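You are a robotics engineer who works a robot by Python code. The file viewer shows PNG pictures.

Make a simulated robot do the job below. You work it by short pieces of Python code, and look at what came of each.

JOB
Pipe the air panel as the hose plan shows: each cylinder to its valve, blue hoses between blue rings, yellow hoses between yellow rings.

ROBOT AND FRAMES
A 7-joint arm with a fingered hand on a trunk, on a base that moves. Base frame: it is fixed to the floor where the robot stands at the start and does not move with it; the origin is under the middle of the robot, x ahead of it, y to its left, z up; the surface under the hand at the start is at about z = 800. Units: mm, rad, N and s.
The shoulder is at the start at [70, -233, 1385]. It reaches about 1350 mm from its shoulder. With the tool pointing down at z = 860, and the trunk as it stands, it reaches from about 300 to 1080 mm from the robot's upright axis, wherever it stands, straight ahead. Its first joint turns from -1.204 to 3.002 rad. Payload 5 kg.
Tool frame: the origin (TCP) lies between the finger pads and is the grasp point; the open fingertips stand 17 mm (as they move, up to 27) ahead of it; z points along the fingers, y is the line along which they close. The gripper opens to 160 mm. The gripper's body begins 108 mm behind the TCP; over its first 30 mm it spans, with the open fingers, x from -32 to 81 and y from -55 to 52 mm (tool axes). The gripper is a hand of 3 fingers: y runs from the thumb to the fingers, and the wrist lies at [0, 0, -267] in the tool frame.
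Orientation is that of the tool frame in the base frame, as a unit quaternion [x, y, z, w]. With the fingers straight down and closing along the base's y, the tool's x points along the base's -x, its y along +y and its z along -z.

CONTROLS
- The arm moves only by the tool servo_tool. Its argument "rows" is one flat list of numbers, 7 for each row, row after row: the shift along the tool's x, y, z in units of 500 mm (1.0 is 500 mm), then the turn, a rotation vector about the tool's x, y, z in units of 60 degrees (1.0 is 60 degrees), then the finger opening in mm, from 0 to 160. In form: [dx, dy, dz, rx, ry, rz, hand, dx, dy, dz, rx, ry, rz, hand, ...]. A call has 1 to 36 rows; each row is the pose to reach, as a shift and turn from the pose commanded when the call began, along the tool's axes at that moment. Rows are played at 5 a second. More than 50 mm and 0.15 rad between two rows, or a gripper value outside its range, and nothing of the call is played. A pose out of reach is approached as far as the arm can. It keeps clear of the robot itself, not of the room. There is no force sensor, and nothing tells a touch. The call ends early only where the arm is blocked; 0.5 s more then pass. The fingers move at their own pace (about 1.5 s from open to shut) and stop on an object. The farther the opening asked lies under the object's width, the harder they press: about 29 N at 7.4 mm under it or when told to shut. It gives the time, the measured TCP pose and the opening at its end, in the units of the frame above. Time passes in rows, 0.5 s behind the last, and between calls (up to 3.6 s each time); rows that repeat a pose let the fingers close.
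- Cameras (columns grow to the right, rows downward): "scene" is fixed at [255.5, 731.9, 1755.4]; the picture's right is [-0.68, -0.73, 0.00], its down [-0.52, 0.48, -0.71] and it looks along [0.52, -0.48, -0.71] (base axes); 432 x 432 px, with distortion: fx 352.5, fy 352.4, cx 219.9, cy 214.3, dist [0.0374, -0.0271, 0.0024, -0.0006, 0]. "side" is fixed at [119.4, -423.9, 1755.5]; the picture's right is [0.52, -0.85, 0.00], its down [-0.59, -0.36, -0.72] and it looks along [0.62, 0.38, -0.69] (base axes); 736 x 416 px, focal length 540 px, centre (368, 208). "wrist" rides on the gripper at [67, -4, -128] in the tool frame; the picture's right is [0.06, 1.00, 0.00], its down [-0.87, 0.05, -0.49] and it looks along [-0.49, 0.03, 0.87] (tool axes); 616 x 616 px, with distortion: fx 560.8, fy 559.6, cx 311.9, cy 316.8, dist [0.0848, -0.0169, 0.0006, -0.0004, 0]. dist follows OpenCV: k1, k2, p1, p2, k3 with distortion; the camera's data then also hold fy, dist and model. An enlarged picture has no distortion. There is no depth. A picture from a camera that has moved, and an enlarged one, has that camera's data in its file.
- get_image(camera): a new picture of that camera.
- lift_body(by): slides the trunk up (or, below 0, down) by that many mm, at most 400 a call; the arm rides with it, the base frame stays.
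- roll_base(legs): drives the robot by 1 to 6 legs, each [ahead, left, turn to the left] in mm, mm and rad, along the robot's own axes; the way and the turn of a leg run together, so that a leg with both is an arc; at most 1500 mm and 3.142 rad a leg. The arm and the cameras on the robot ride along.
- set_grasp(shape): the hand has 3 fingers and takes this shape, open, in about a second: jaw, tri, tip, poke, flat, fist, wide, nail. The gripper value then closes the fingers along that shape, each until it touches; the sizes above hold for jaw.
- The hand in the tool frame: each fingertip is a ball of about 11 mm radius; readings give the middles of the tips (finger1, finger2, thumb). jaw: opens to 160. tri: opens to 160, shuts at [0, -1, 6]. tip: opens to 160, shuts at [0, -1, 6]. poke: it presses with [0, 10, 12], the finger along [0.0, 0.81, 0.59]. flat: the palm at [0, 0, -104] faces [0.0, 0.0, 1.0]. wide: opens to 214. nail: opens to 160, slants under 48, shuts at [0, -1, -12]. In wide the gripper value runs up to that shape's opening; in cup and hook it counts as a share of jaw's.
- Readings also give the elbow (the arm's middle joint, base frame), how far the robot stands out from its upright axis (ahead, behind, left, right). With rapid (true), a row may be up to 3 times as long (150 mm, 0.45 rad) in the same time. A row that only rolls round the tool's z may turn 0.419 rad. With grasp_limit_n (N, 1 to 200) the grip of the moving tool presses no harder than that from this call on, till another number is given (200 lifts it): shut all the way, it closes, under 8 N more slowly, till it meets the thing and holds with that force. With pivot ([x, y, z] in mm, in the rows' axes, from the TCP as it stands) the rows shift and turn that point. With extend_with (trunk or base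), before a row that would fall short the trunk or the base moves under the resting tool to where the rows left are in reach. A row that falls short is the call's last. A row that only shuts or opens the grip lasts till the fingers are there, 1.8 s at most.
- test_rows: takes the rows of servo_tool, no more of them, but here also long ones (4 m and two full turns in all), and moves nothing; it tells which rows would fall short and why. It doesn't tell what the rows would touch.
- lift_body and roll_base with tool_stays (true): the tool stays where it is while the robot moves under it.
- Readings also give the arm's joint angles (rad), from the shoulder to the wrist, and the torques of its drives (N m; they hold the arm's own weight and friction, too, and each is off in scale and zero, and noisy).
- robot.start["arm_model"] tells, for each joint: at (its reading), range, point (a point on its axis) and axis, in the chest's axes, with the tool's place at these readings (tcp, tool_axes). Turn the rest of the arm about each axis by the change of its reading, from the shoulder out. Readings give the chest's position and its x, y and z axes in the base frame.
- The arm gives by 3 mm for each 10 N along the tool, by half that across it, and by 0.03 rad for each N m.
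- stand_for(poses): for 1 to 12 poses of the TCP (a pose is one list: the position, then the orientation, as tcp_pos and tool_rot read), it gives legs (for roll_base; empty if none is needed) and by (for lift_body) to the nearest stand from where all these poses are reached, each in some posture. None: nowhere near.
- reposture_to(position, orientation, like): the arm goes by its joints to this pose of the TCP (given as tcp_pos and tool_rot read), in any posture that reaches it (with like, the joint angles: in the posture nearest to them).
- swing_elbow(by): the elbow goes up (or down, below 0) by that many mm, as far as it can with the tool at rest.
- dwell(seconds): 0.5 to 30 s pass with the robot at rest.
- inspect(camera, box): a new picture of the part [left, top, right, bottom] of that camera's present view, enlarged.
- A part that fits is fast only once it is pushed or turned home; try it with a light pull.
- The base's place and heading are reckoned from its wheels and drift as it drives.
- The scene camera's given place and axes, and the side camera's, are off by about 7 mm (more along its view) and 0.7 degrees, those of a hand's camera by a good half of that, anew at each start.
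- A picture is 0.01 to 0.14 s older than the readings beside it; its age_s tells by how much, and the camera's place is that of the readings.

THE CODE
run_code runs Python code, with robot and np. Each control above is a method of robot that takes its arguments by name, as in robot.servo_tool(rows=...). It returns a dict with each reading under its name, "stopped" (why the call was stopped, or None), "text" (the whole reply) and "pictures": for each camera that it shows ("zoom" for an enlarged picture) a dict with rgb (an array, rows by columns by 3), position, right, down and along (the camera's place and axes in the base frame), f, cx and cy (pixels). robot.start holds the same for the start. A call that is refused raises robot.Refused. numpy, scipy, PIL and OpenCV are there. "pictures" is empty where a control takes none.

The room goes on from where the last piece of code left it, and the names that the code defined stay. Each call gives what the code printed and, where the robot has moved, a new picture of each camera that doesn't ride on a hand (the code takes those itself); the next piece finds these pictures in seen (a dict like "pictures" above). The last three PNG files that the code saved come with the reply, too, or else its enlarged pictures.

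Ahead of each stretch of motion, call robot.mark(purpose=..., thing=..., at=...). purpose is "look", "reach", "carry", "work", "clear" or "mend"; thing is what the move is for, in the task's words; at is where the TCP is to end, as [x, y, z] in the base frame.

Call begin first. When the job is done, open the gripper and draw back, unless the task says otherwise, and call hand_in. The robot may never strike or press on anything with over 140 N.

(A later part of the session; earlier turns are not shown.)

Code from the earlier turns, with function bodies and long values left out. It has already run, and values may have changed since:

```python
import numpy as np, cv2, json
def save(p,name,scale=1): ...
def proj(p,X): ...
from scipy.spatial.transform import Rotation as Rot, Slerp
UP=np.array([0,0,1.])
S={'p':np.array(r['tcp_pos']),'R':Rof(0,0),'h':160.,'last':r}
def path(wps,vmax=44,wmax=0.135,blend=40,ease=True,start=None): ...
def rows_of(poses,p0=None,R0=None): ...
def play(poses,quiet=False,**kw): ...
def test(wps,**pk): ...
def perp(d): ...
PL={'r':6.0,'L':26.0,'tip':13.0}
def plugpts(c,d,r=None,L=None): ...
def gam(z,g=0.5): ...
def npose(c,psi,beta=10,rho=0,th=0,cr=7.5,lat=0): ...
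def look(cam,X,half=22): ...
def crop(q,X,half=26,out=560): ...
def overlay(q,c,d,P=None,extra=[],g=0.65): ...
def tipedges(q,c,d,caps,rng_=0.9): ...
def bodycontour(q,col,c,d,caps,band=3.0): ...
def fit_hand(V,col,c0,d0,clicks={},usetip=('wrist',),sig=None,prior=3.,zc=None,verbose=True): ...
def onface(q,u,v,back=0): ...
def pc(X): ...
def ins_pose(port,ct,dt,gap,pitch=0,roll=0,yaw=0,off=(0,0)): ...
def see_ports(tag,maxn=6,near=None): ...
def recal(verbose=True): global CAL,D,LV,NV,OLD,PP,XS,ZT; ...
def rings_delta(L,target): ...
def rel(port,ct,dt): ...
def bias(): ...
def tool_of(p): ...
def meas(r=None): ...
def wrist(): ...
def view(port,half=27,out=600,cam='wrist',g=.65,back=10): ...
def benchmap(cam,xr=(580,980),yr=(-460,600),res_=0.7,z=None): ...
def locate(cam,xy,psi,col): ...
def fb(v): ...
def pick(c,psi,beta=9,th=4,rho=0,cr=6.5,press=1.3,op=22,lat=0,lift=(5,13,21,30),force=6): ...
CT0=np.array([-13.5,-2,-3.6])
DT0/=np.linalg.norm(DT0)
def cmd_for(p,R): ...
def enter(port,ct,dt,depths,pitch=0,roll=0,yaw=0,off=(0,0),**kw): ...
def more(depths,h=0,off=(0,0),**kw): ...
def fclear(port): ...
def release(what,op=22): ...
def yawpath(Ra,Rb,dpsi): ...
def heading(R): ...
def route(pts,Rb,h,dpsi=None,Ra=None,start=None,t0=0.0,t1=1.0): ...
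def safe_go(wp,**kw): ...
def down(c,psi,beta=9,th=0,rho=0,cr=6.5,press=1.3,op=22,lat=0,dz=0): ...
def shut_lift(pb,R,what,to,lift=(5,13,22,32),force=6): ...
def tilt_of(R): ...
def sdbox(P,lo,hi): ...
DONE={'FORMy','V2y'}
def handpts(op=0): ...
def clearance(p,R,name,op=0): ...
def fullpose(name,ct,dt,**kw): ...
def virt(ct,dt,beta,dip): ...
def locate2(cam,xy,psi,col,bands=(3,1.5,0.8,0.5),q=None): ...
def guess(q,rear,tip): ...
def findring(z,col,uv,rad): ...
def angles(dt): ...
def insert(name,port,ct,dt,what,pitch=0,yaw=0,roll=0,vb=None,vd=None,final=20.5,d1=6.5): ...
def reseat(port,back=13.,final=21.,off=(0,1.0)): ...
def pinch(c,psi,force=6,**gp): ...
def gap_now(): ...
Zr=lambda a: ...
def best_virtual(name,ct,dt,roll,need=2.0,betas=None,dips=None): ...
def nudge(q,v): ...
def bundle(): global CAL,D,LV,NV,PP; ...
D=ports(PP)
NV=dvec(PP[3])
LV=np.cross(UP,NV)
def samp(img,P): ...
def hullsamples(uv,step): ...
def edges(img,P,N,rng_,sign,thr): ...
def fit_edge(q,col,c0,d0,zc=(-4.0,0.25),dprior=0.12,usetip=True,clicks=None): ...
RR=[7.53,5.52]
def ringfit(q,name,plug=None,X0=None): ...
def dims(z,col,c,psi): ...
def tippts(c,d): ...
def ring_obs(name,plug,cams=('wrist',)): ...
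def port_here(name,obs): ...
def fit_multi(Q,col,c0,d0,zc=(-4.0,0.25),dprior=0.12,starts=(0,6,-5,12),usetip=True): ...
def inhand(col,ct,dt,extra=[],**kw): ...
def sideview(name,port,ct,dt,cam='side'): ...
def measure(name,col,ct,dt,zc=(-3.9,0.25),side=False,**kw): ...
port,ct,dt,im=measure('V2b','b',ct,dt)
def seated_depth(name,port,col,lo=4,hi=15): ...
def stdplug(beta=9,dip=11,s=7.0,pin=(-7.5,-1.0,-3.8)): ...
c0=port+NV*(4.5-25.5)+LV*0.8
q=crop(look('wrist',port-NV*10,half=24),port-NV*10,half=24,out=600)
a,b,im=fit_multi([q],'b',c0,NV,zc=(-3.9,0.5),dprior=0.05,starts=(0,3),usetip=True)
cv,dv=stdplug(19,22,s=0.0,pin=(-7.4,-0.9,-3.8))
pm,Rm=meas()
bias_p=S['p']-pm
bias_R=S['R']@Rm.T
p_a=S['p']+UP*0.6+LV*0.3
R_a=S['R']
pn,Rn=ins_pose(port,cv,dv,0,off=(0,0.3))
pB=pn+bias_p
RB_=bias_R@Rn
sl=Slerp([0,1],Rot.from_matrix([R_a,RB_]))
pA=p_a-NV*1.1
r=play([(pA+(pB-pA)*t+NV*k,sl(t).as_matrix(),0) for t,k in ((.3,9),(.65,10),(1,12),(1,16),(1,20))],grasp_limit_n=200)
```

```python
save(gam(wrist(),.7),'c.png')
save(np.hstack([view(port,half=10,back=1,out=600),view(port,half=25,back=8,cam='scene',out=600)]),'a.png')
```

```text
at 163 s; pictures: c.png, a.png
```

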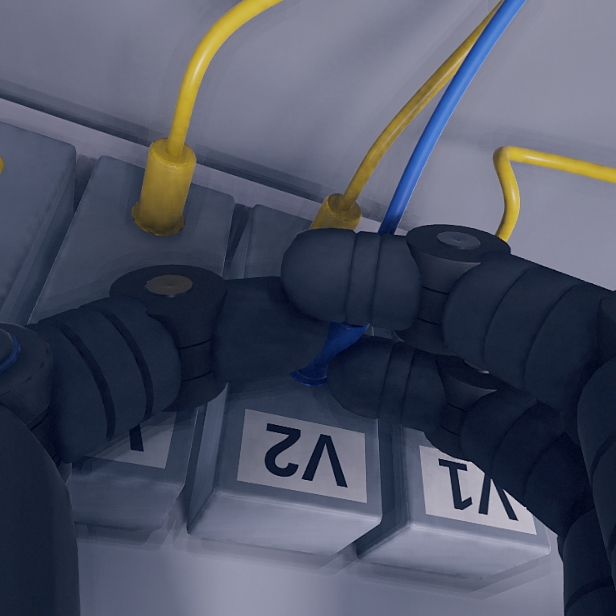

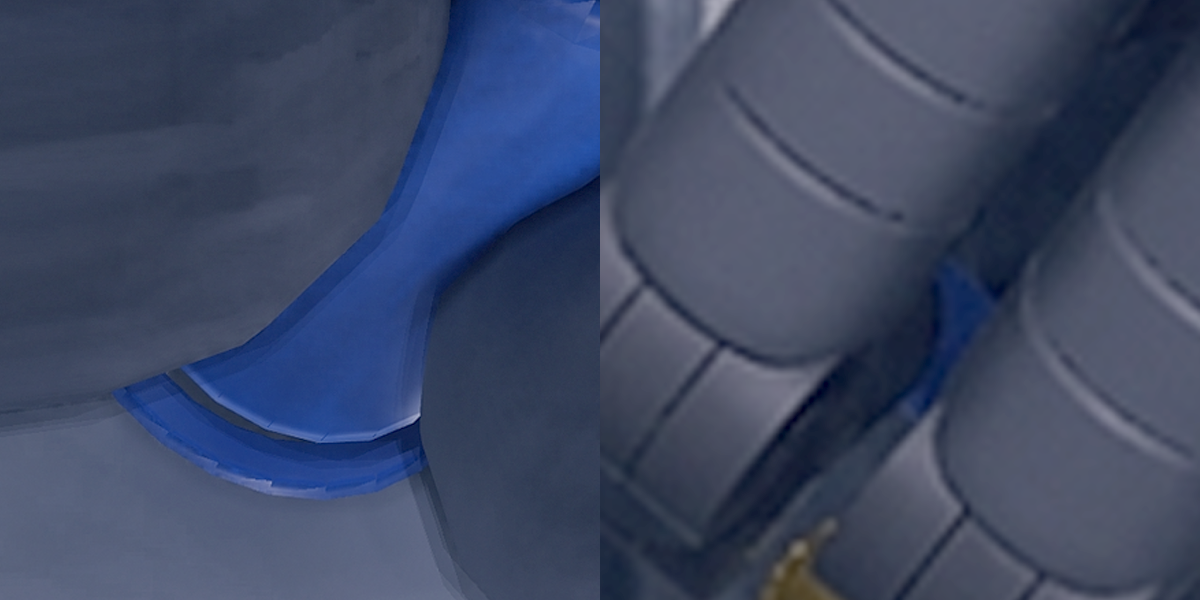

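```python
save(np.hstack([view(port,half=10,back=1,out=600),view(D['V3y'],half=10,back=1,out=600)]),'a.png');print(RR,PL)
```

```text
[7.53, 5.52] {'r': 6.0, 'L': 24.2, 'tip': 13.4}
at 163 s; pictures: a.png
```

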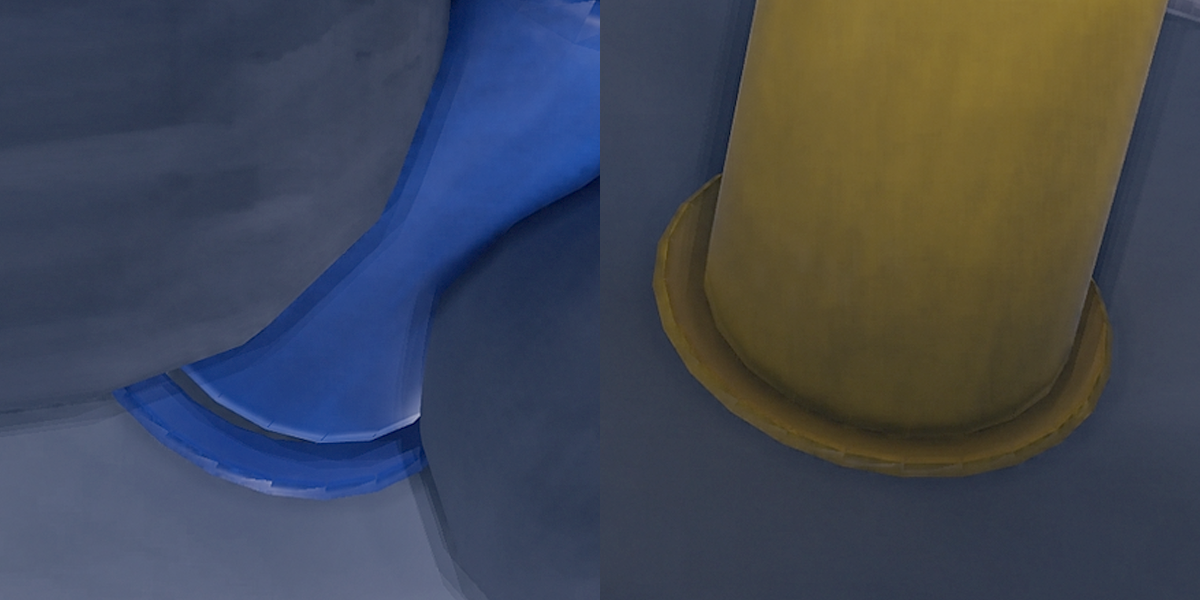

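```python
cs,ds=stdplug(10,14)
pn2,Rn2=ins_pose(port,cs,ds,0,off=(0,0.5));pC=pn2+bias_p;RC=bias_R@Rn2
p0_,R0_=S['ins'];sl=Slerp([0,1],Rot.from_matrix([R0_,RC]));ps=p0_+NV*13;pe=pC+NV*12.5
play([(ps,R0_,19),((ps+pe)/2,sl(.5).as_matrix(),19),(pe,RC,19)],grasp_limit_n=200,quiet=True)
S['ins']=(pC,RC);rel(port,cs,ds)
i1=view(port,half=22);save(i1,'a.png')
```

```text
tip vs port: depth 14.3 left -1.68 up 0.38 | yaw -0.3 pitch 0.0
at 164 s; pictures: scene, side, a.png
```

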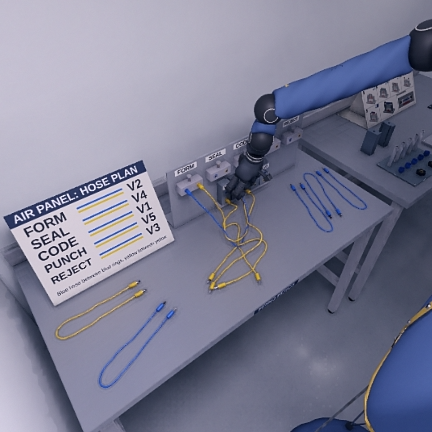

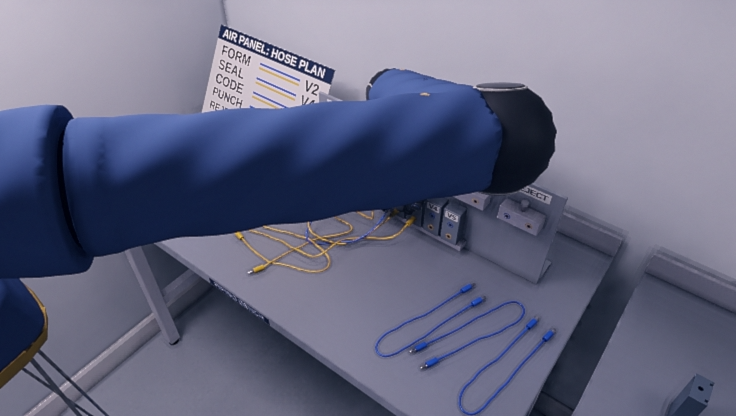

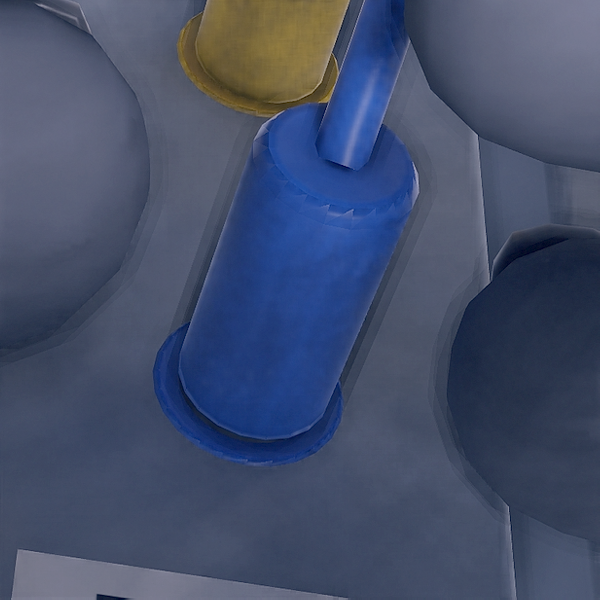

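```python
p0_,R0_=S['ins'];S['ins']=(p0_+LV*1.3-NV*1.8,R0_)
S['tq0']=np.array(S['last']['joint torques'])
p0_,R0_=S['ins']
r=play([(p0_+NV*12.7,R0_,12),(p0_+NV*12.7,R0_,0),(p0_+NV*16,R0_,0),(p0_+NV*19,R0_,0),(p0_+NV*21,R0_,0)])
print('  dtorque',(np.array(r['joint torques'])-S['tq0']).round(1));fclear(port)
save(np.hstack([view(port,half=18),view(port,half=10,back=1)]),'a.png')
```

```text
t 166.6 rows 5 tcp [933.4  11.6 879.8] err [-5.  -2.1 -1.2] [-0.0028  0.0026  0.0001] w 0.1 stopped None
  q [1.459, 0.735, -1.925, 1.592, -0.967, -0.271, 0.742] tips [[15.0, 0.7, -15.8], [-15.0, 13.5, -9.5], [0.8, -11.0, -14.1]]
  dtorque [ 3.4 -6.1  8.8 -3.4  2.8 -2.  -0.2]
front finger to face 2.0
at 167 s; pictures: scene, side, a.png
```

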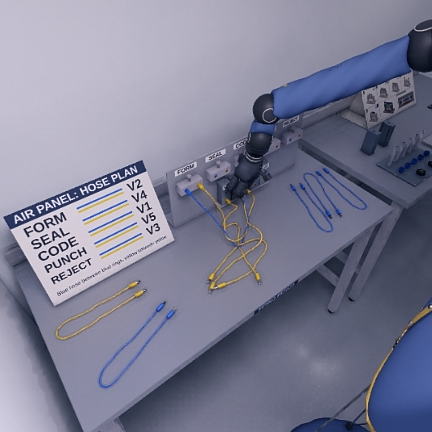

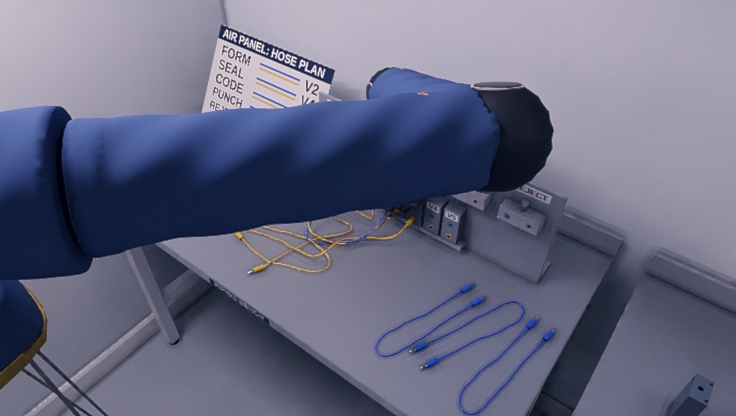

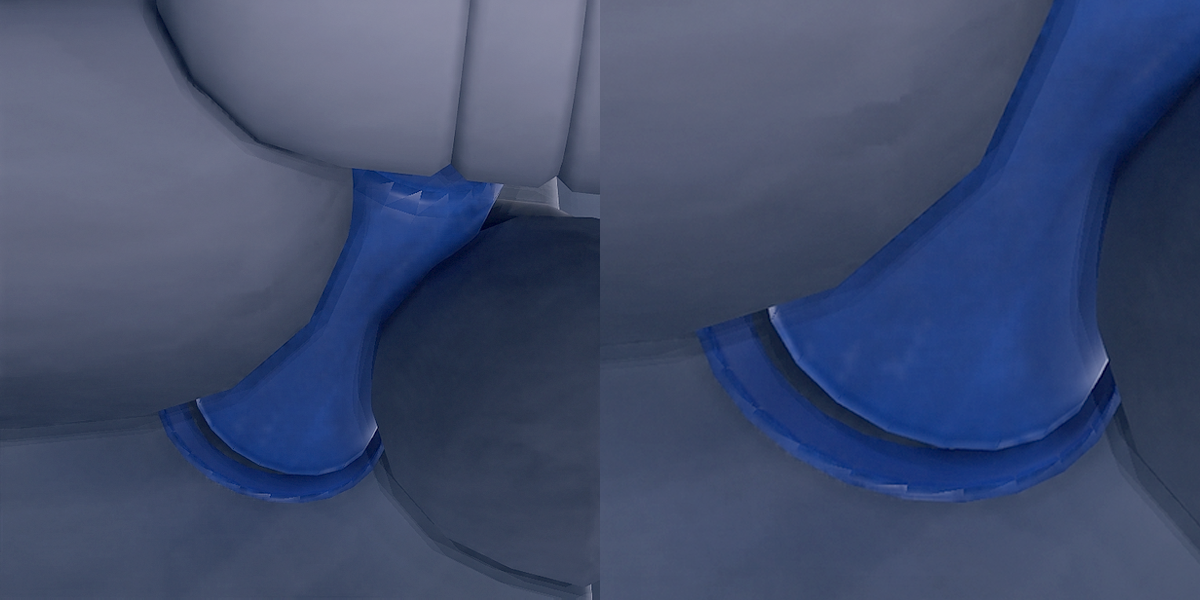

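```python
more((21.5,22),off=(-2.6,0.3));fclear(port)
save(np.hstack([view(port,half=18),view(port,half=10,back=1)]),'a.png')
```

```text
t 167.3 rows 2 tcp [935.4  11.9 880. ] err [-3.8  0.9 -1.3] [-0.003   0.0026  0.0021] w 0.1 stopped None
  q [1.459, 0.737, -1.925, 1.59, -0.965, -0.269, 0.737] tips [[15.1, 1.5, -15.9], [-15.0, 13.5, -9.5], [0.8, -11.0, -14.1]]
  dtorque [ 5.2 -3.6  6.4 -4.4  2.4 -2.6 -0. ]
front finger to face 1.2
at 167 s; pictures: scene, side, a.png
```

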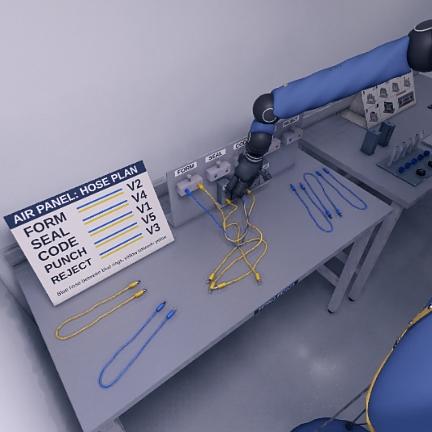

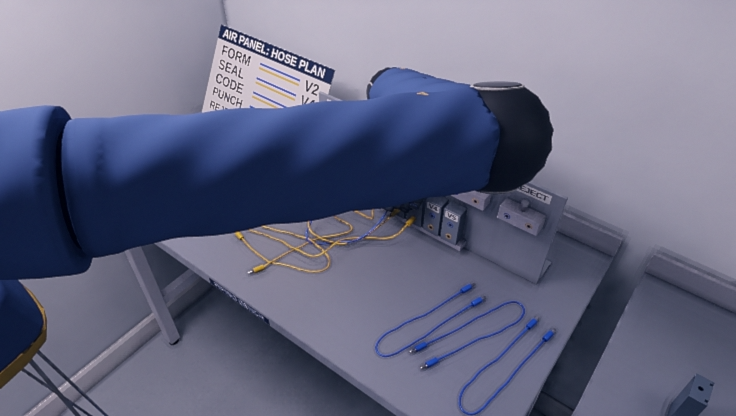

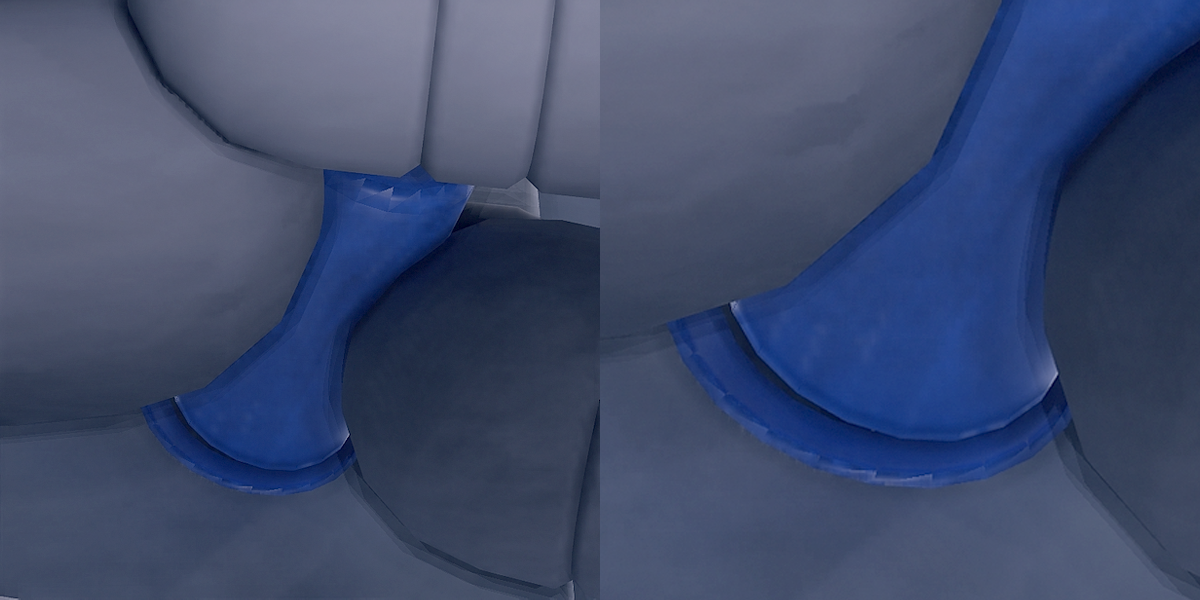

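```python
p0_,R0_=S['ins'];S['ins']=(p0_-LV*2.2,R0_)
robot.mark(purpose='work',thing='light pull on the blue plug in V2',at=(S['ins'][0]+NV*13.5).round().tolist())
more((17.5,13.5),quiet=True)
save(view(port,half=12,back=2),'a.png')
m1=benchmap('scene',xr=(580,980),yr=(-120,620),res_=0.55);save(m1,'b.png')
m2=benchmap('side',xr=(580,980),yr=(-480,400),res_=0.6);save(m2,'c.png')
```

```text
dtorque [-2.6 -3.1 -1.1  4.1 -0.8  1.3  0. ]
at 168 s; pictures: scene, side, a.png, b.png, c.png
```

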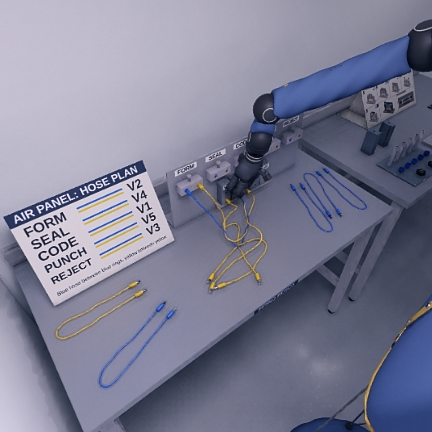

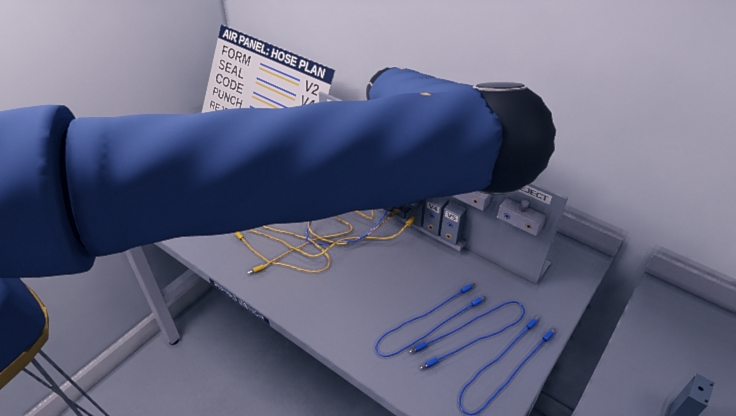

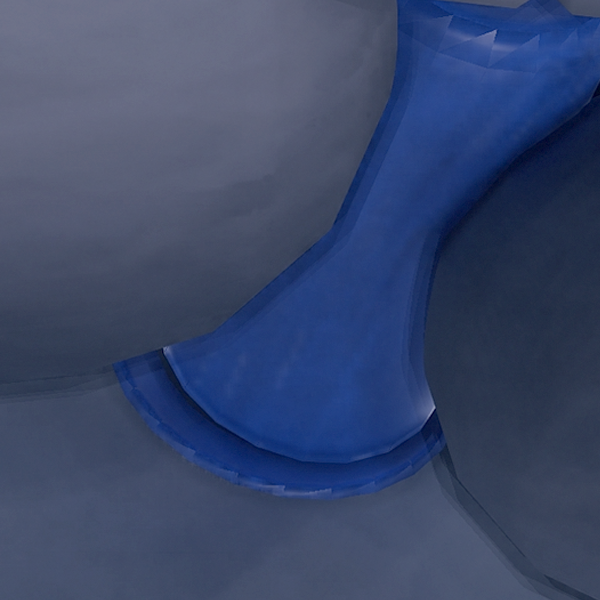

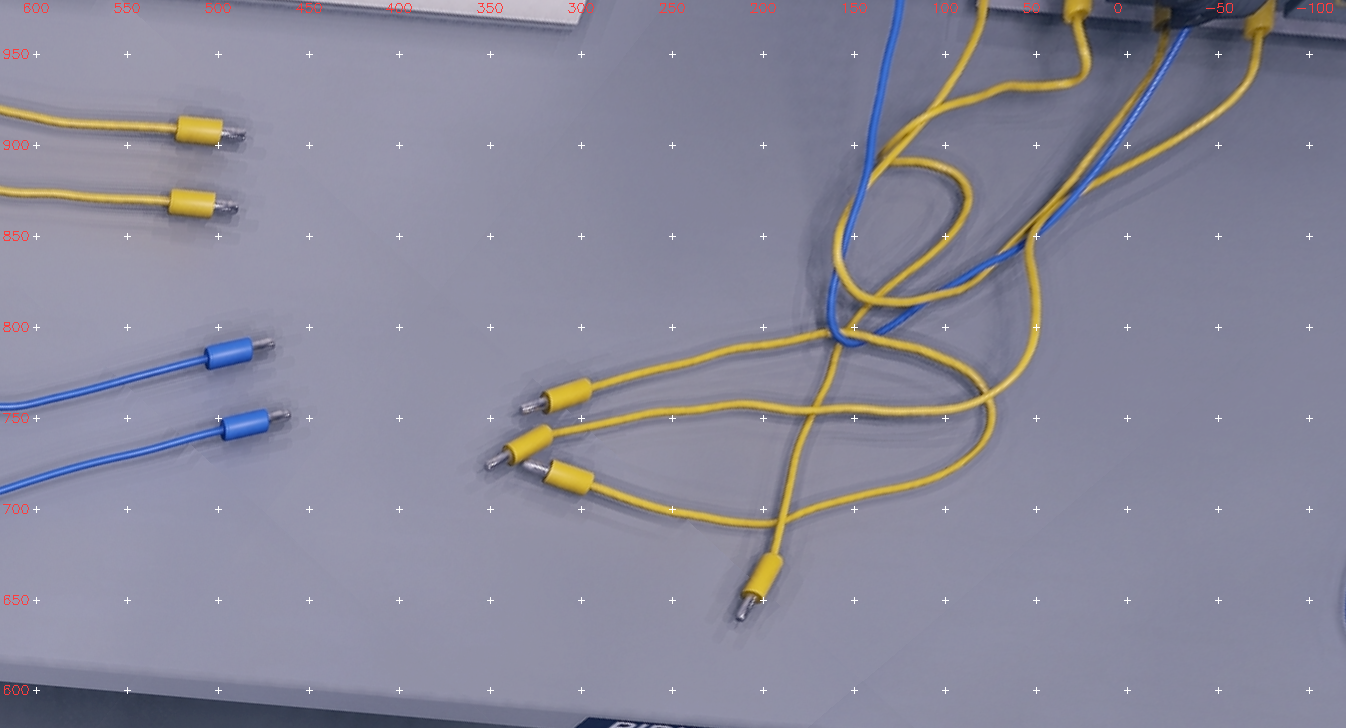

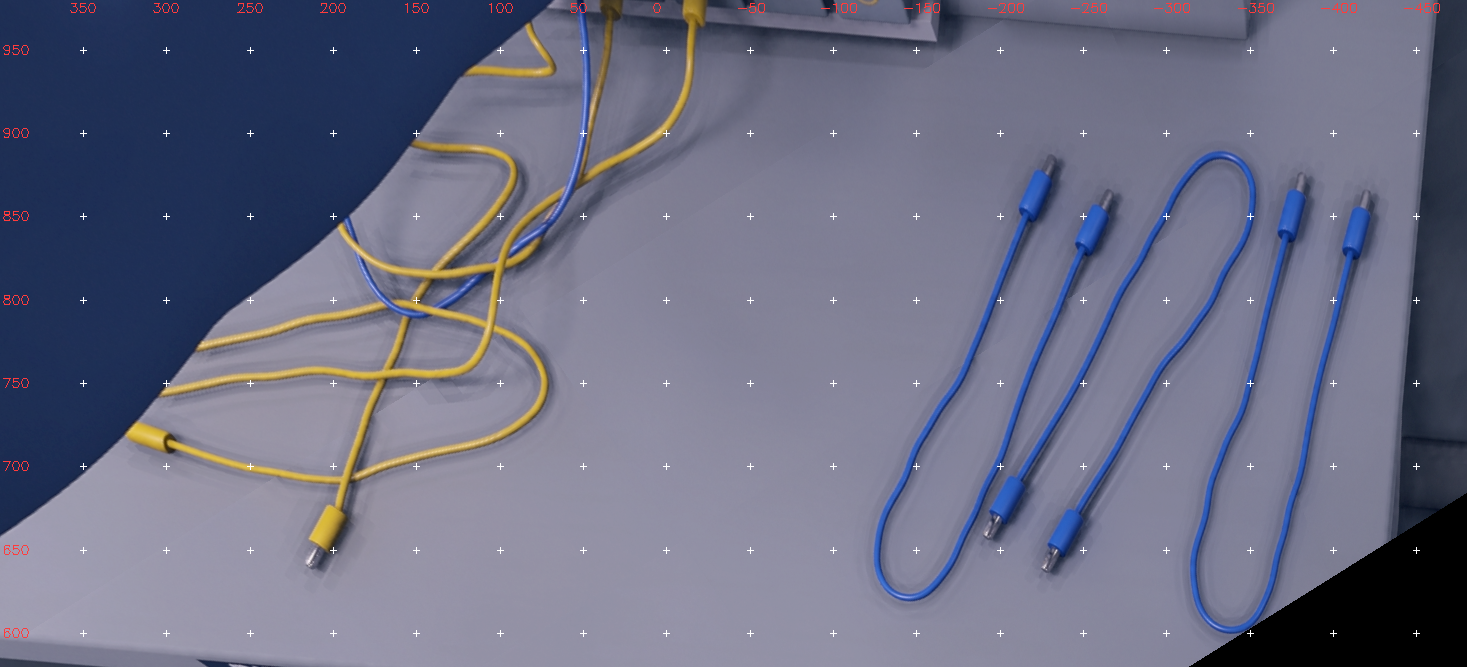

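```python
DONE.add('V2b')
def hover_after(w0,c,psi,what,via,rho=0,beta=8,dpsi=None,t0=0.1,hz=45,op=22):
    pg,RG=npose(c,psi,beta=beta,th=3,rho=rho,cr=6.5)
    st=w0[-1] if w0 else (S['p'],S['R'],op)
    wp=route(list(via)+[pg+UP*hz],RG,op,start=st[0],Ra=st[1],t0=t0,dpsi=dpsi)
    t=test(w0+wp)
    if 'fall short' in t['text']: raise RuntimeError('reach')
    ps=path(w0+wp);n=0
    if w0:
        n=next(i for i,q in enumerate(ps) if np.linalg.norm(q[0]-S['p'])>30)
    robot.mark(purpose='reach',thing=what,at=pg.round().tolist())
    return play(ps)
c,psi,_=locate2('scene',(719,308),68,'y')
w0=release('blue hose plug in V2')
hover_after(w0,c,psi,'yellow hose for SEAL-V4, first plug',[(850,35,945),(745,215,925)],rho=8)
c,psi,im=locate2('wrist',c[:2],psi,'y');save(im,'a.png');save(gam(wrist(),.7),'b.png')
```

```text
scene plug [716.3 307.9 806.2] psi 71.2 med res mm 0.11 157
every row is in reach
fingertips at the last pose, as now bent (base frame): [[701.0, 282.0, 859.0], [696.0, 314.0, 852.0], [727.0, 292.0, 860.0]]
t 172.1 rows 13 tcp [712.6 296.1 844.8] err [0.  0.6 0.4] [ 0.0003 -0.0004  0.0023] w 21.8 stopped None
  q [1.473, 0.346, -2.065, 1.916, -1.068, -0.417, 0.145] tips [[14.3, 21.0, -12.1], [-14.9, 21.7, -10.8], [0.1, -22.9, -12.8]]
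wrist plug [718.7 310.7 806.2] psi 70.6 med res mm 0.12 157
at 172 s; pictures: scene, side, a.png, b.png
```

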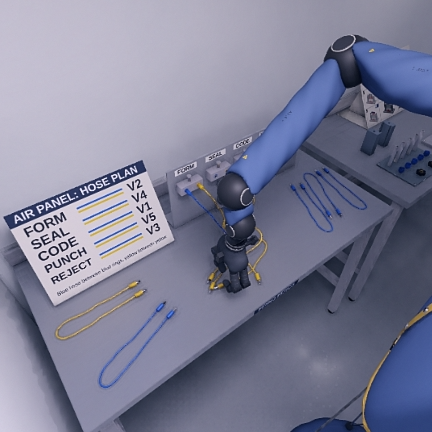

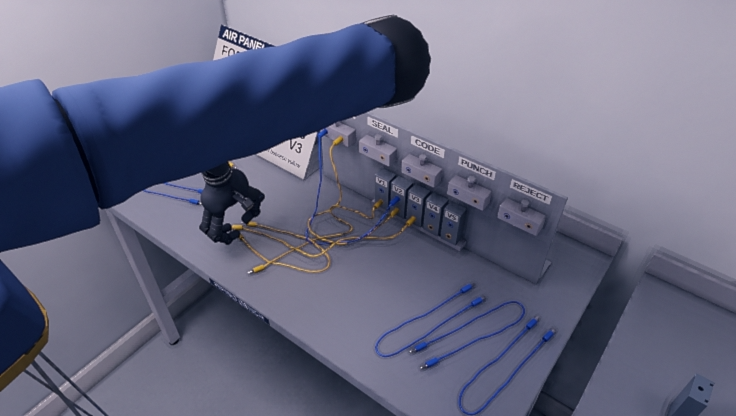

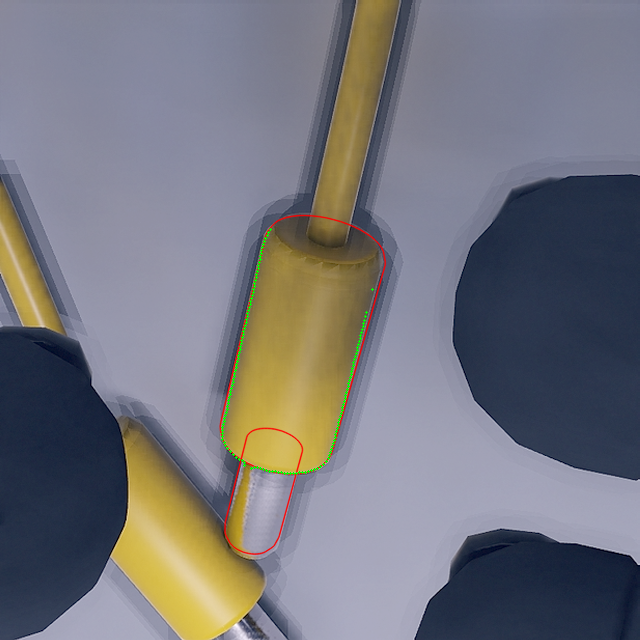

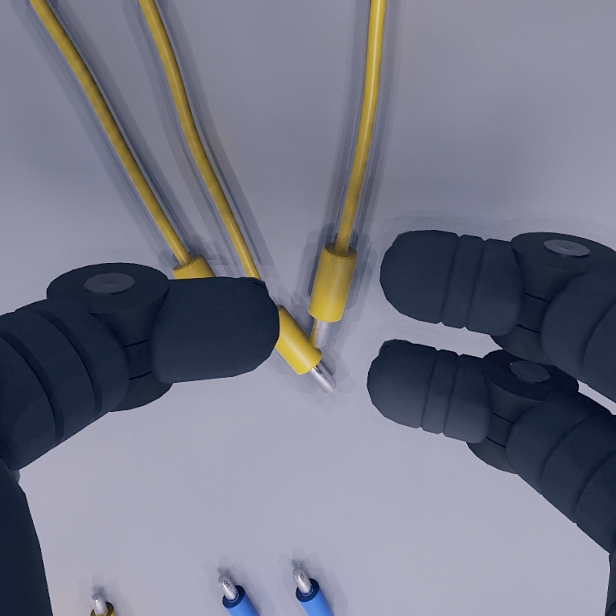

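```python
def pre_pose(name,gap=14,pitch=4,roll=0,ct=None,dt=None):
    return ins_pose(D[name],CT0 if ct is None else ct,DT0 if dt is None else dt,gap,pitch=pitch,roll=roll)
def take(c,psi,what,name,rho=0,**kw):
    ok,pb,R=pinch(c,psi,**{**dict(beta=8,th=3,rho=rho,cr=6.5),**kw})
    if not ok: save(gam(wrist(),.7),'b.png');raise RuntimeError('pinch missed')
    robot.mark(purpose='carry',thing=what,at=pre_pose(name)[0].round().tolist())
    play([(pb+UP*dz,R,0) for dz in (5,13,22,34)],quiet=True);print('gap after lift %.1f'%gap_now())
    if gap_now()<21: save(gam(wrist(),.7),'b.png');raise RuntimeError('lost')
def carry(name,via,roll=0,pitch=4,dpsi=None,gap=14,t0=0.0,t1=0.85,vmax=40):
    p,R=pre_pose(name,gap,pitch,roll)
    wp=route(list(via)+[p-NV*22+UP*4,p],R,0,dpsi=dpsi,t0=t0,t1=t1)
    safe_go(wp,vmax=vmax,blend=40,grasp_limit_n=200);print('gap %.1f'%gap_now())
print(clearance(*ins_pose(D['V4y'],CT0,DT0,-15,pitch=4,roll=7),'V4y'))
take(c,psi,'yellow hose plug to V4 yellow port','V4y',rho=8)
carry('V4y',[(685,245,900),(662,110,935),(740,-45,915)],roll=7)
port,ct,dt,im=measure('V4y','y',CT0,DT0);save(im,'a.png');save(gam(wrist(),.7),'b.png')
```

```text
{'thumb': (8.8, 42.9), 'front': (0.9, 5.6), 'rear': (28.9, 17.6), 'palm': (6.0, 86.3), 'box': (5.3, 99.0), 'wrist': (11.2, 99.0)}
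t 174.7 rows 7 tcp [714.3 296.3 800.6] err [ 0.1 -0.2  0.6] [0.0014 0.0025 0.0017] w 1.2 stopped None
  q [1.412, 0.335, -2.08, 1.85, -1.025, -0.447, 0.096] tips [[15.2, 5.8, -11.4], [-15.4, 12.0, -10.7], [0.0, -16.4, -13.6]]
pinch gap 28.4
gap after lift 26.4
every row is in reach
fingertips at the last pose, as now bent (base frame): [[880.0, -76.0, 850.0], [909.0, -68.0, 856.0], [896.0, -95.0, 852.0]]
t 180.3 rows 17 tcp [896.8 -80.5 840.3] err [-0.  -0.9 -0.1] [-0.0044  0.0009  0.0027] w 0.0 stopped None
  q [1.428, 0.885, -1.957, 1.567, -0.857, -0.113, 0.604] tips [[14.6, 1.0, -11.9], [-14.6, 10.8, -11.4], [0.1, -12.1, -12.4]]
gap 22.9
in hand c [-12.53  -2.68  -3.72] beta 15.0 dip 1.4 tip [-37.15  -9.27  -3.11] z@pinch -3.84 inliers [118, 107, 104, 108] dips [np.float64(1.4), np.float64(7.4), np.float64(7.9), np.float64(7.1)]
  rings [('V4y', 180, [-0.84, -0.07]), ('V4b', 180, [-0.86, -0.01]), ('V5y', 119, [-0.86, -0.02]), ('V3b', 180, [-0.83, -0.05]), ('V5b', 124, [-0.86, 0.01])]
port shift [-0.05 -0.87 -0.01] ct [-12.53  -2.68  -3.72] angles [15.   1.4]
tip vs port: depth -14.4 left -4.09 up 1.32 | yaw -7.4 pitch 7.3
at 181 s; pictures: scene, side, a.png, b.png
```

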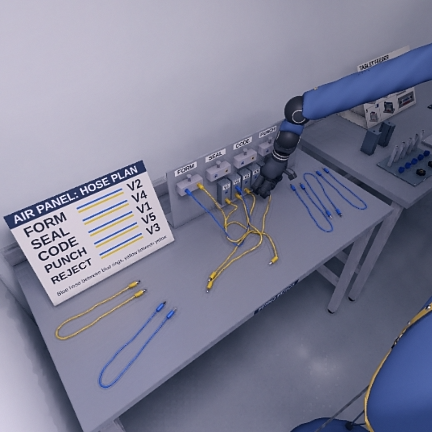

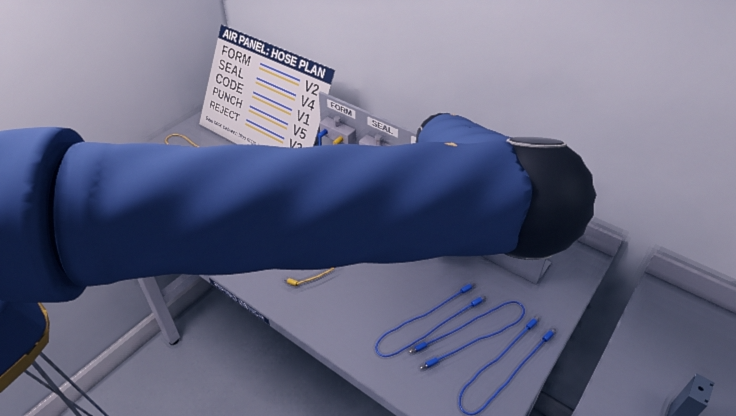

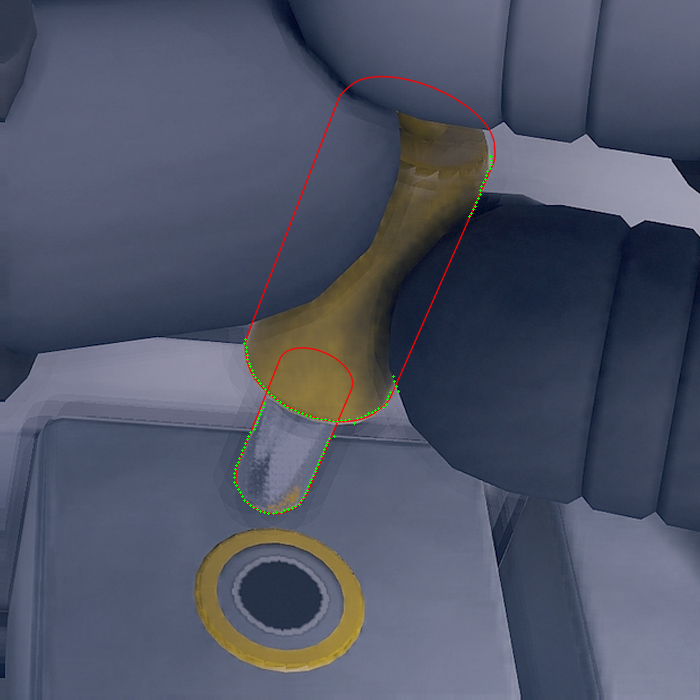

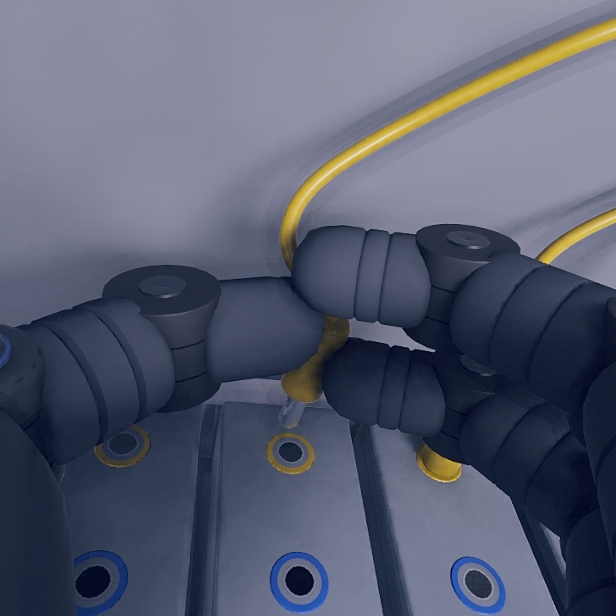

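```python
def rimdraw(q,c,d,im,colr):
    a_,b_=perp(d);an=np.linspace(0,2*np.pi,80);ring=np.outer(np.cos(an),a_)+np.outer(np.sin(an),b_)
    for s_,r_ in ((-11.1,6.0),):
        X=c+d*s_+ring*r_;vis=(ring@(q['position']-c))>0
        for u in proj(q,X[vis]): cv2.circle(im,(int(round(u[0])),int(round(u[1]))),1,colr,-1)
    for Pn in (plugpts(c,d),tippts(c,d)):
        h=cv2.convexHull(proj(q,Pn).astype(np.float32));cv2.polylines(im,[(h*8).astype(np.int32)],True,colr,1,cv2.LINE_AA,3)
pm,Rm=meas();c0=pm+Rm@ct;d0=Rm@dt;q=crop(look('wrist',c0+d0*6,half=22),c0+d0*6,half=22,out=800)
ims=[]
for dp0 in (0,7):
    cv,dv=virt(ct,dt,15,dp0);a,b,_=fit_multi([q],'y',pm+Rm@cv,Rm@dv,zc=(-3.9,0.25),starts=(0,));rel(port,a,b)
    im=gam(q,.6).copy();rimdraw(q,pm+Rm@a,Rm@b,im,(255,0,0));ims.append(im)
save(np.hstack(ims),'a.png')
save(np.hstack([view(port,half=35,cam='scene'),view(port,half=35,cam='side')]),'b.png')
```

```text
in hand c [-12.56  -2.65  -3.72] beta 15.1 dip 1.3 tip [-37.18  -9.27  -3.15] z@pinch -3.84 inliers [120] dips [np.float64(1.3)]
tip vs port: depth -14.4 left -4.09 up 1.37 | yaw -7.4 pitch 7.4
in hand c [-12.56  -2.65  -3.72] beta 15.1 dip 1.3 tip [-37.18  -9.27  -3.13] z@pinch -3.84 inliers [120] dips [np.float64(1.3)]
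tip vs port: depth -14.4 left -4.09 up 1.35 | yaw -7.4 pitch 7.3
at 181 s; pictures: a.png, b.png
```

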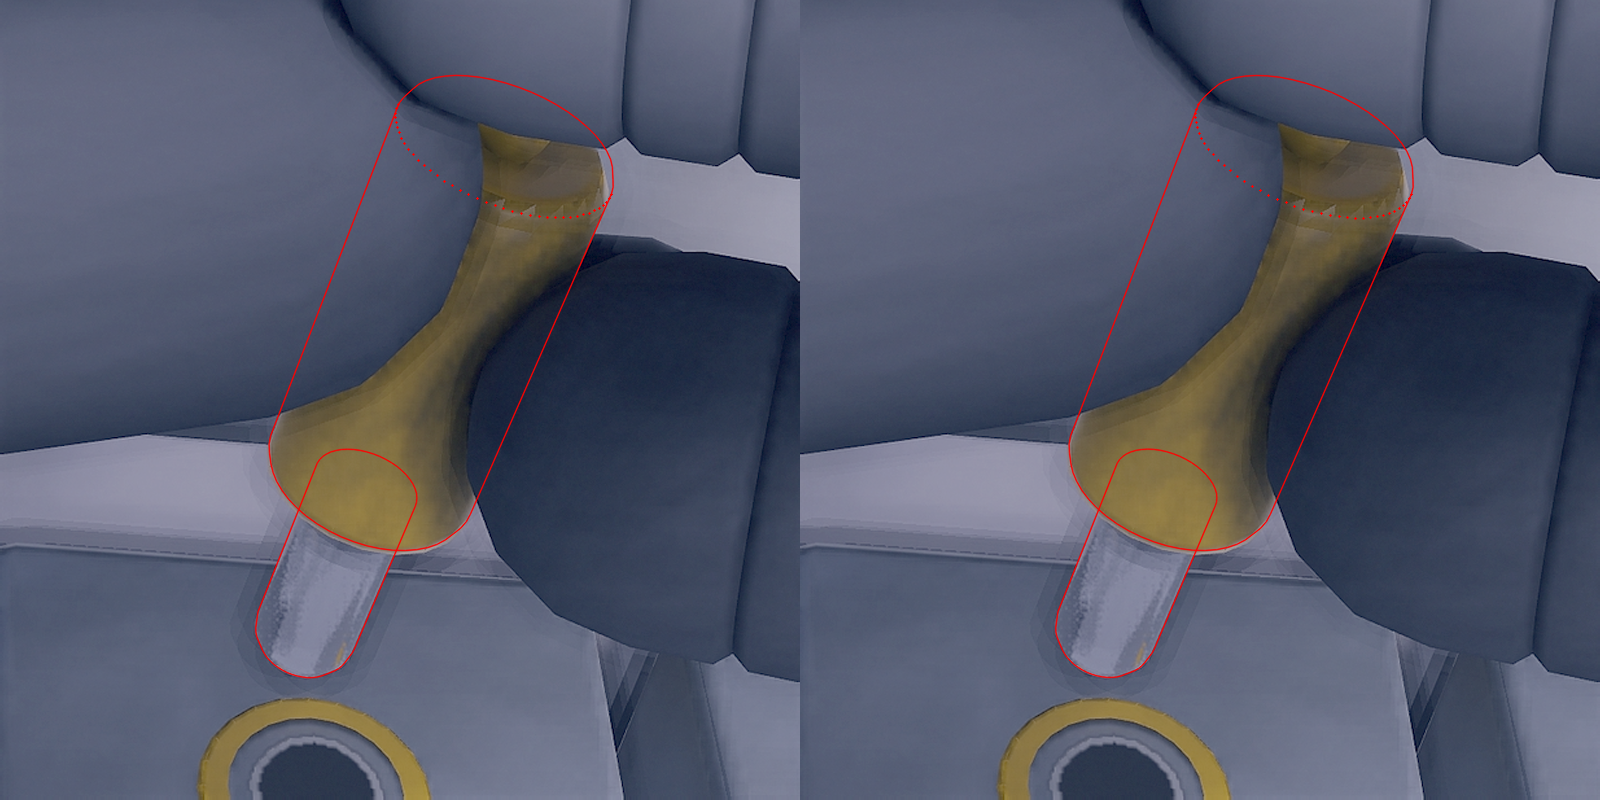

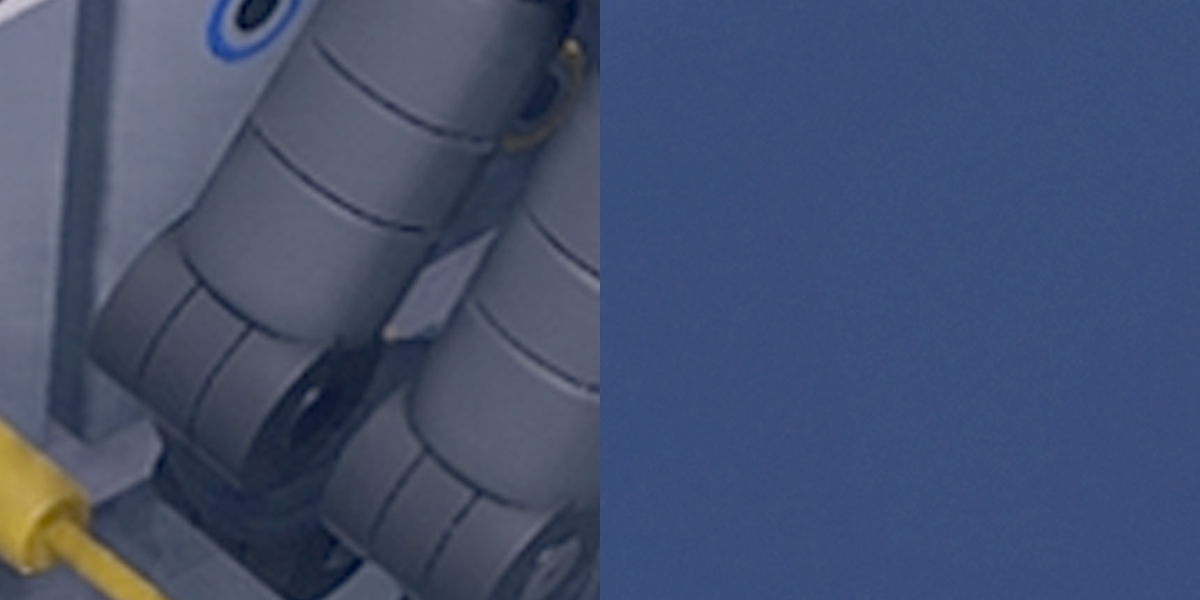

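```python
ct,dt=a,b
def insert(name,port,ct,dt,what,pitch=0,yaw=0,roll=0,vb=None,vd=None,final=20.5,d1=6.0):
    b,dp=angles(dt);cv,dv=virt(ct,dt,b+yaw if vb is None else vb,dp+pitch if vd is None else vd)
    off=(0.04*yaw,0.04*pitch)
    robot.mark(purpose='work',thing=what,at=ins_pose(port,cv,dv,-14,roll=roll)[0].round().tolist())
    enter(port,ct,dt,(-7,-3,1.5,d1),pitch=pitch,roll=roll,yaw=yaw,off=off)
    i1=view(port,half=22);e=rel(port,ct,dt)
    dq=np.array(S['last']['joint torques'])-S['tq0']
    if e[0]<d1-2.6 or abs(dq[5])>2.0: print('entry not clean');save(i1,'a.png');return False
    pA,RA_=S['ins'];pm0_,Rm0_=ins_pose(port,ct,dt,0,pitch=pitch,roll=roll,yaw=yaw,off=off);pn,Rn=ins_pose(port,cv,dv,0,roll=roll,off=(0,0.4))
    pB=pA+(pn-pm0_);RB_=(Rn@Rm0_.T)@RA_;sl=Slerp([0,1],Rot.from_matrix([RA_,RB_]))
    big=np.linalg.norm(pn-pm0_)>1.5
    seq=((.5,d1+1.5),(1,d1+3),(1,13),(1,17),(1,final)) if big else ((.5,d1+4),(1,14),(1,17.5),(1,final))
    r=play([(pA+(pB-pA)*t+NV*k,sl(t).as_matrix(),0) for t,k in seq]);S['ins']=(pB,RB_)
    print('  dtorque',(np.array(r['joint torques'])-S['tq0']).round(1));rel(port,cv,dv);fclear(port)
    save(np.hstack([i1,view(port,half=14,back=4)]),'a.png');return True
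def plan(name,ct,dt,pitch,yaw,roll,vb=None,vd=None):
    b,dp=angles(dt);cv,dv=virt(ct,dt,b+yaw if vb is None else vb,dp+pitch if vd is None else vd)
    print('entry',clearance(*ins_pose(D[name],ct,dt,-6,pitch=pitch,yaw=yaw,roll=roll),name));print('home ',clearance(*ins_pose(D[name],cv,dv,-15,roll=roll),name))
plan('V4y',ct,dt,5,-1,7,14,10);plan('V4y',ct,dt,6,-1,7,14,11)
```

```text
entry {'thumb': (10.0, 43.1), 'front': (10.1, 4.6), 'rear': (36.8, 25.8), 'palm': (3.0, 84.9), 'box': (3.3, 99.0), 'wrist': (10.2, 99.0)}
home  {'thumb': (4.5, 43.7), 'front': (1.5, 8.2), 'rear': (28.2, 21.3), 'palm': (2.2, 90.2), 'box': (4.9, 99.0), 'wrist': (11.3, 99.0)}
entry {'thumb': (10.6, 43.0), 'front': (10.2, 4.2), 'rear': (36.8, 25.6), 'palm': (5.0, 84.6), 'box': (5.3, 99.0), 'wrist': (12.9, 99.0)}
home  {'thumb': (5.1, 43.7), 'front': (1.7, 8.3), 'rear': (28.2, 21.2), 'palm': (4.3, 90.5), 'box': (6.2, 99.0), 'wrist': (14.1, 99.0)}
at 181 s; pictures: none, as the robot has not moved
```

```python
insert('V4y',port,ct,dt,'yellow hose plug into V4 yellow port',pitch=6,yaw=-1,roll=7,vb=14,vd=11)
```

```text
t 182.2 rows 4 tcp [914.5 -82.2 840. ] err [-2.1 -0.6 -0.2] [-0.0032  0.0011 -0.002 ] w 0.0 stopped None
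  q [1.454, 0.836, -1.99, 1.491, -0.88, -0.042, 0.496] tips [[15.0, 2.6, -11.9], [-14.8, 10.4, -11.0], [0.1, -12.1, -12.4]]
  dtorque [ 4.  -1.1  1.  -2.8  0.7 -0.9 -0. ]
tip vs port: depth 4.2 left 1.16 up -0.04 | yaw -1.3 pitch 6.0
t 183.4 rows 5 tcp [926.1 -82.  841.8] err [-5.1  1.  -1.4] [0.0016 0.0067 0.0037] w 0.0 stopped None
  q [1.433, 0.866, -1.967, 1.499, -0.812, -0.054, 0.483] tips [[15.0, 2.6, -11.9], [-14.8, 10.4, -11.0], [0.1, -12.1, -12.4]]
  dtorque [ 8.7  0.5  7.3 -7.1  2.9 -2.6 -0.1]
tip vs port: depth 14.5 left 1.04 up -2.19 | yaw 0.0 pitch -0.4
front finger to face 2.4
at 184 s; pictures: scene, side, a.png
```

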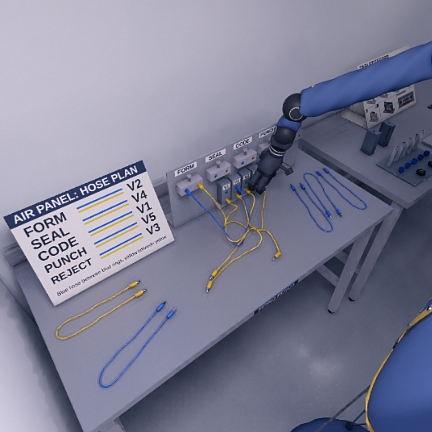

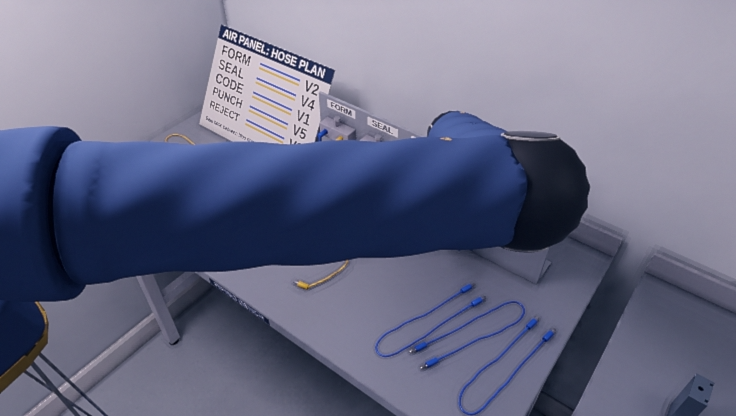

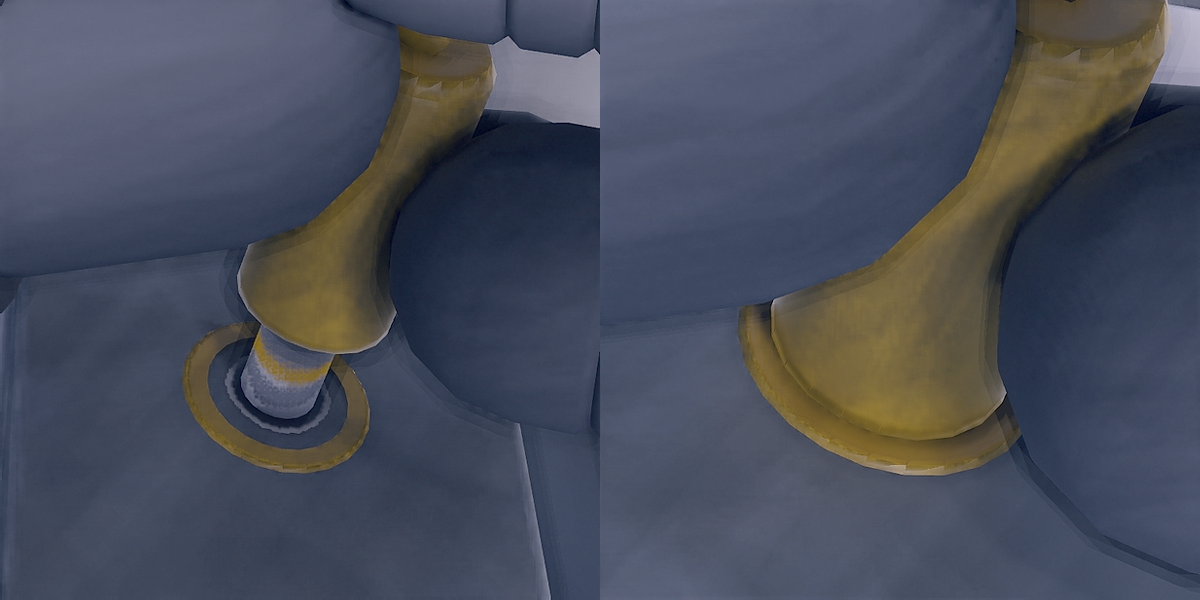

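```python
def tug(name,what):
    robot.mark(purpose='work',thing='light pull on '+what,at=(S['ins'][0]+NV*13.5).round().tolist())
    more((17,13.0),quiet=True);im=view(D[name],half=14,back=4);DONE.add(name);return im
i0=tug('V4y','the yellow plug in V4')
c,psi,_=locate2('side',(863,-220),-22,'b')
w0=release('yellow hose plug in V4')
hover_after(w0,c,psi,'blue hose for REJECT-V3, first plug',[(872,-150,885)],rho=8)
c,psi,im=locate2('wrist',c[:2],psi,'b');save(np.hstack([i0,cv2.resize(im,(600,600))]),'a.png');save(gam(wrist(),.7),'b.png')
```

```text
dtorque [ 1.9  1.   0.4 -1.8 -0.1 -0.1 -0.1]
side plug [ 861.1 -221.6  806.2] psi -24.7 med res mm 0.07 122
every row is in reach
fingertips at the last pose, as now bent (base frame): [[842.0, -189.0, 852.0], [870.0, -198.0, 854.0], [842.0, -237.0, 861.0]]
t 187.4 rows 7 tcp [ 848.8 -216.9  844.2] err [-0.3 -0.3 -0.2] [ 0.0007 -0.0003 -0.0009] w 22.8 stopped None
  q [1.454, 0.901, -1.99, 1.487, -1.134, -0.171, 0.899] tips [[14.7, 22.5, -12.2], [-15.1, 22.1, -12.0], [0.8, -22.8, -13.5]]
wrist plug [ 861.2 -221.8  806.2] psi -24.2 med res mm 0.06 155
at 187 s; pictures: scene, side, a.png, b.png
```

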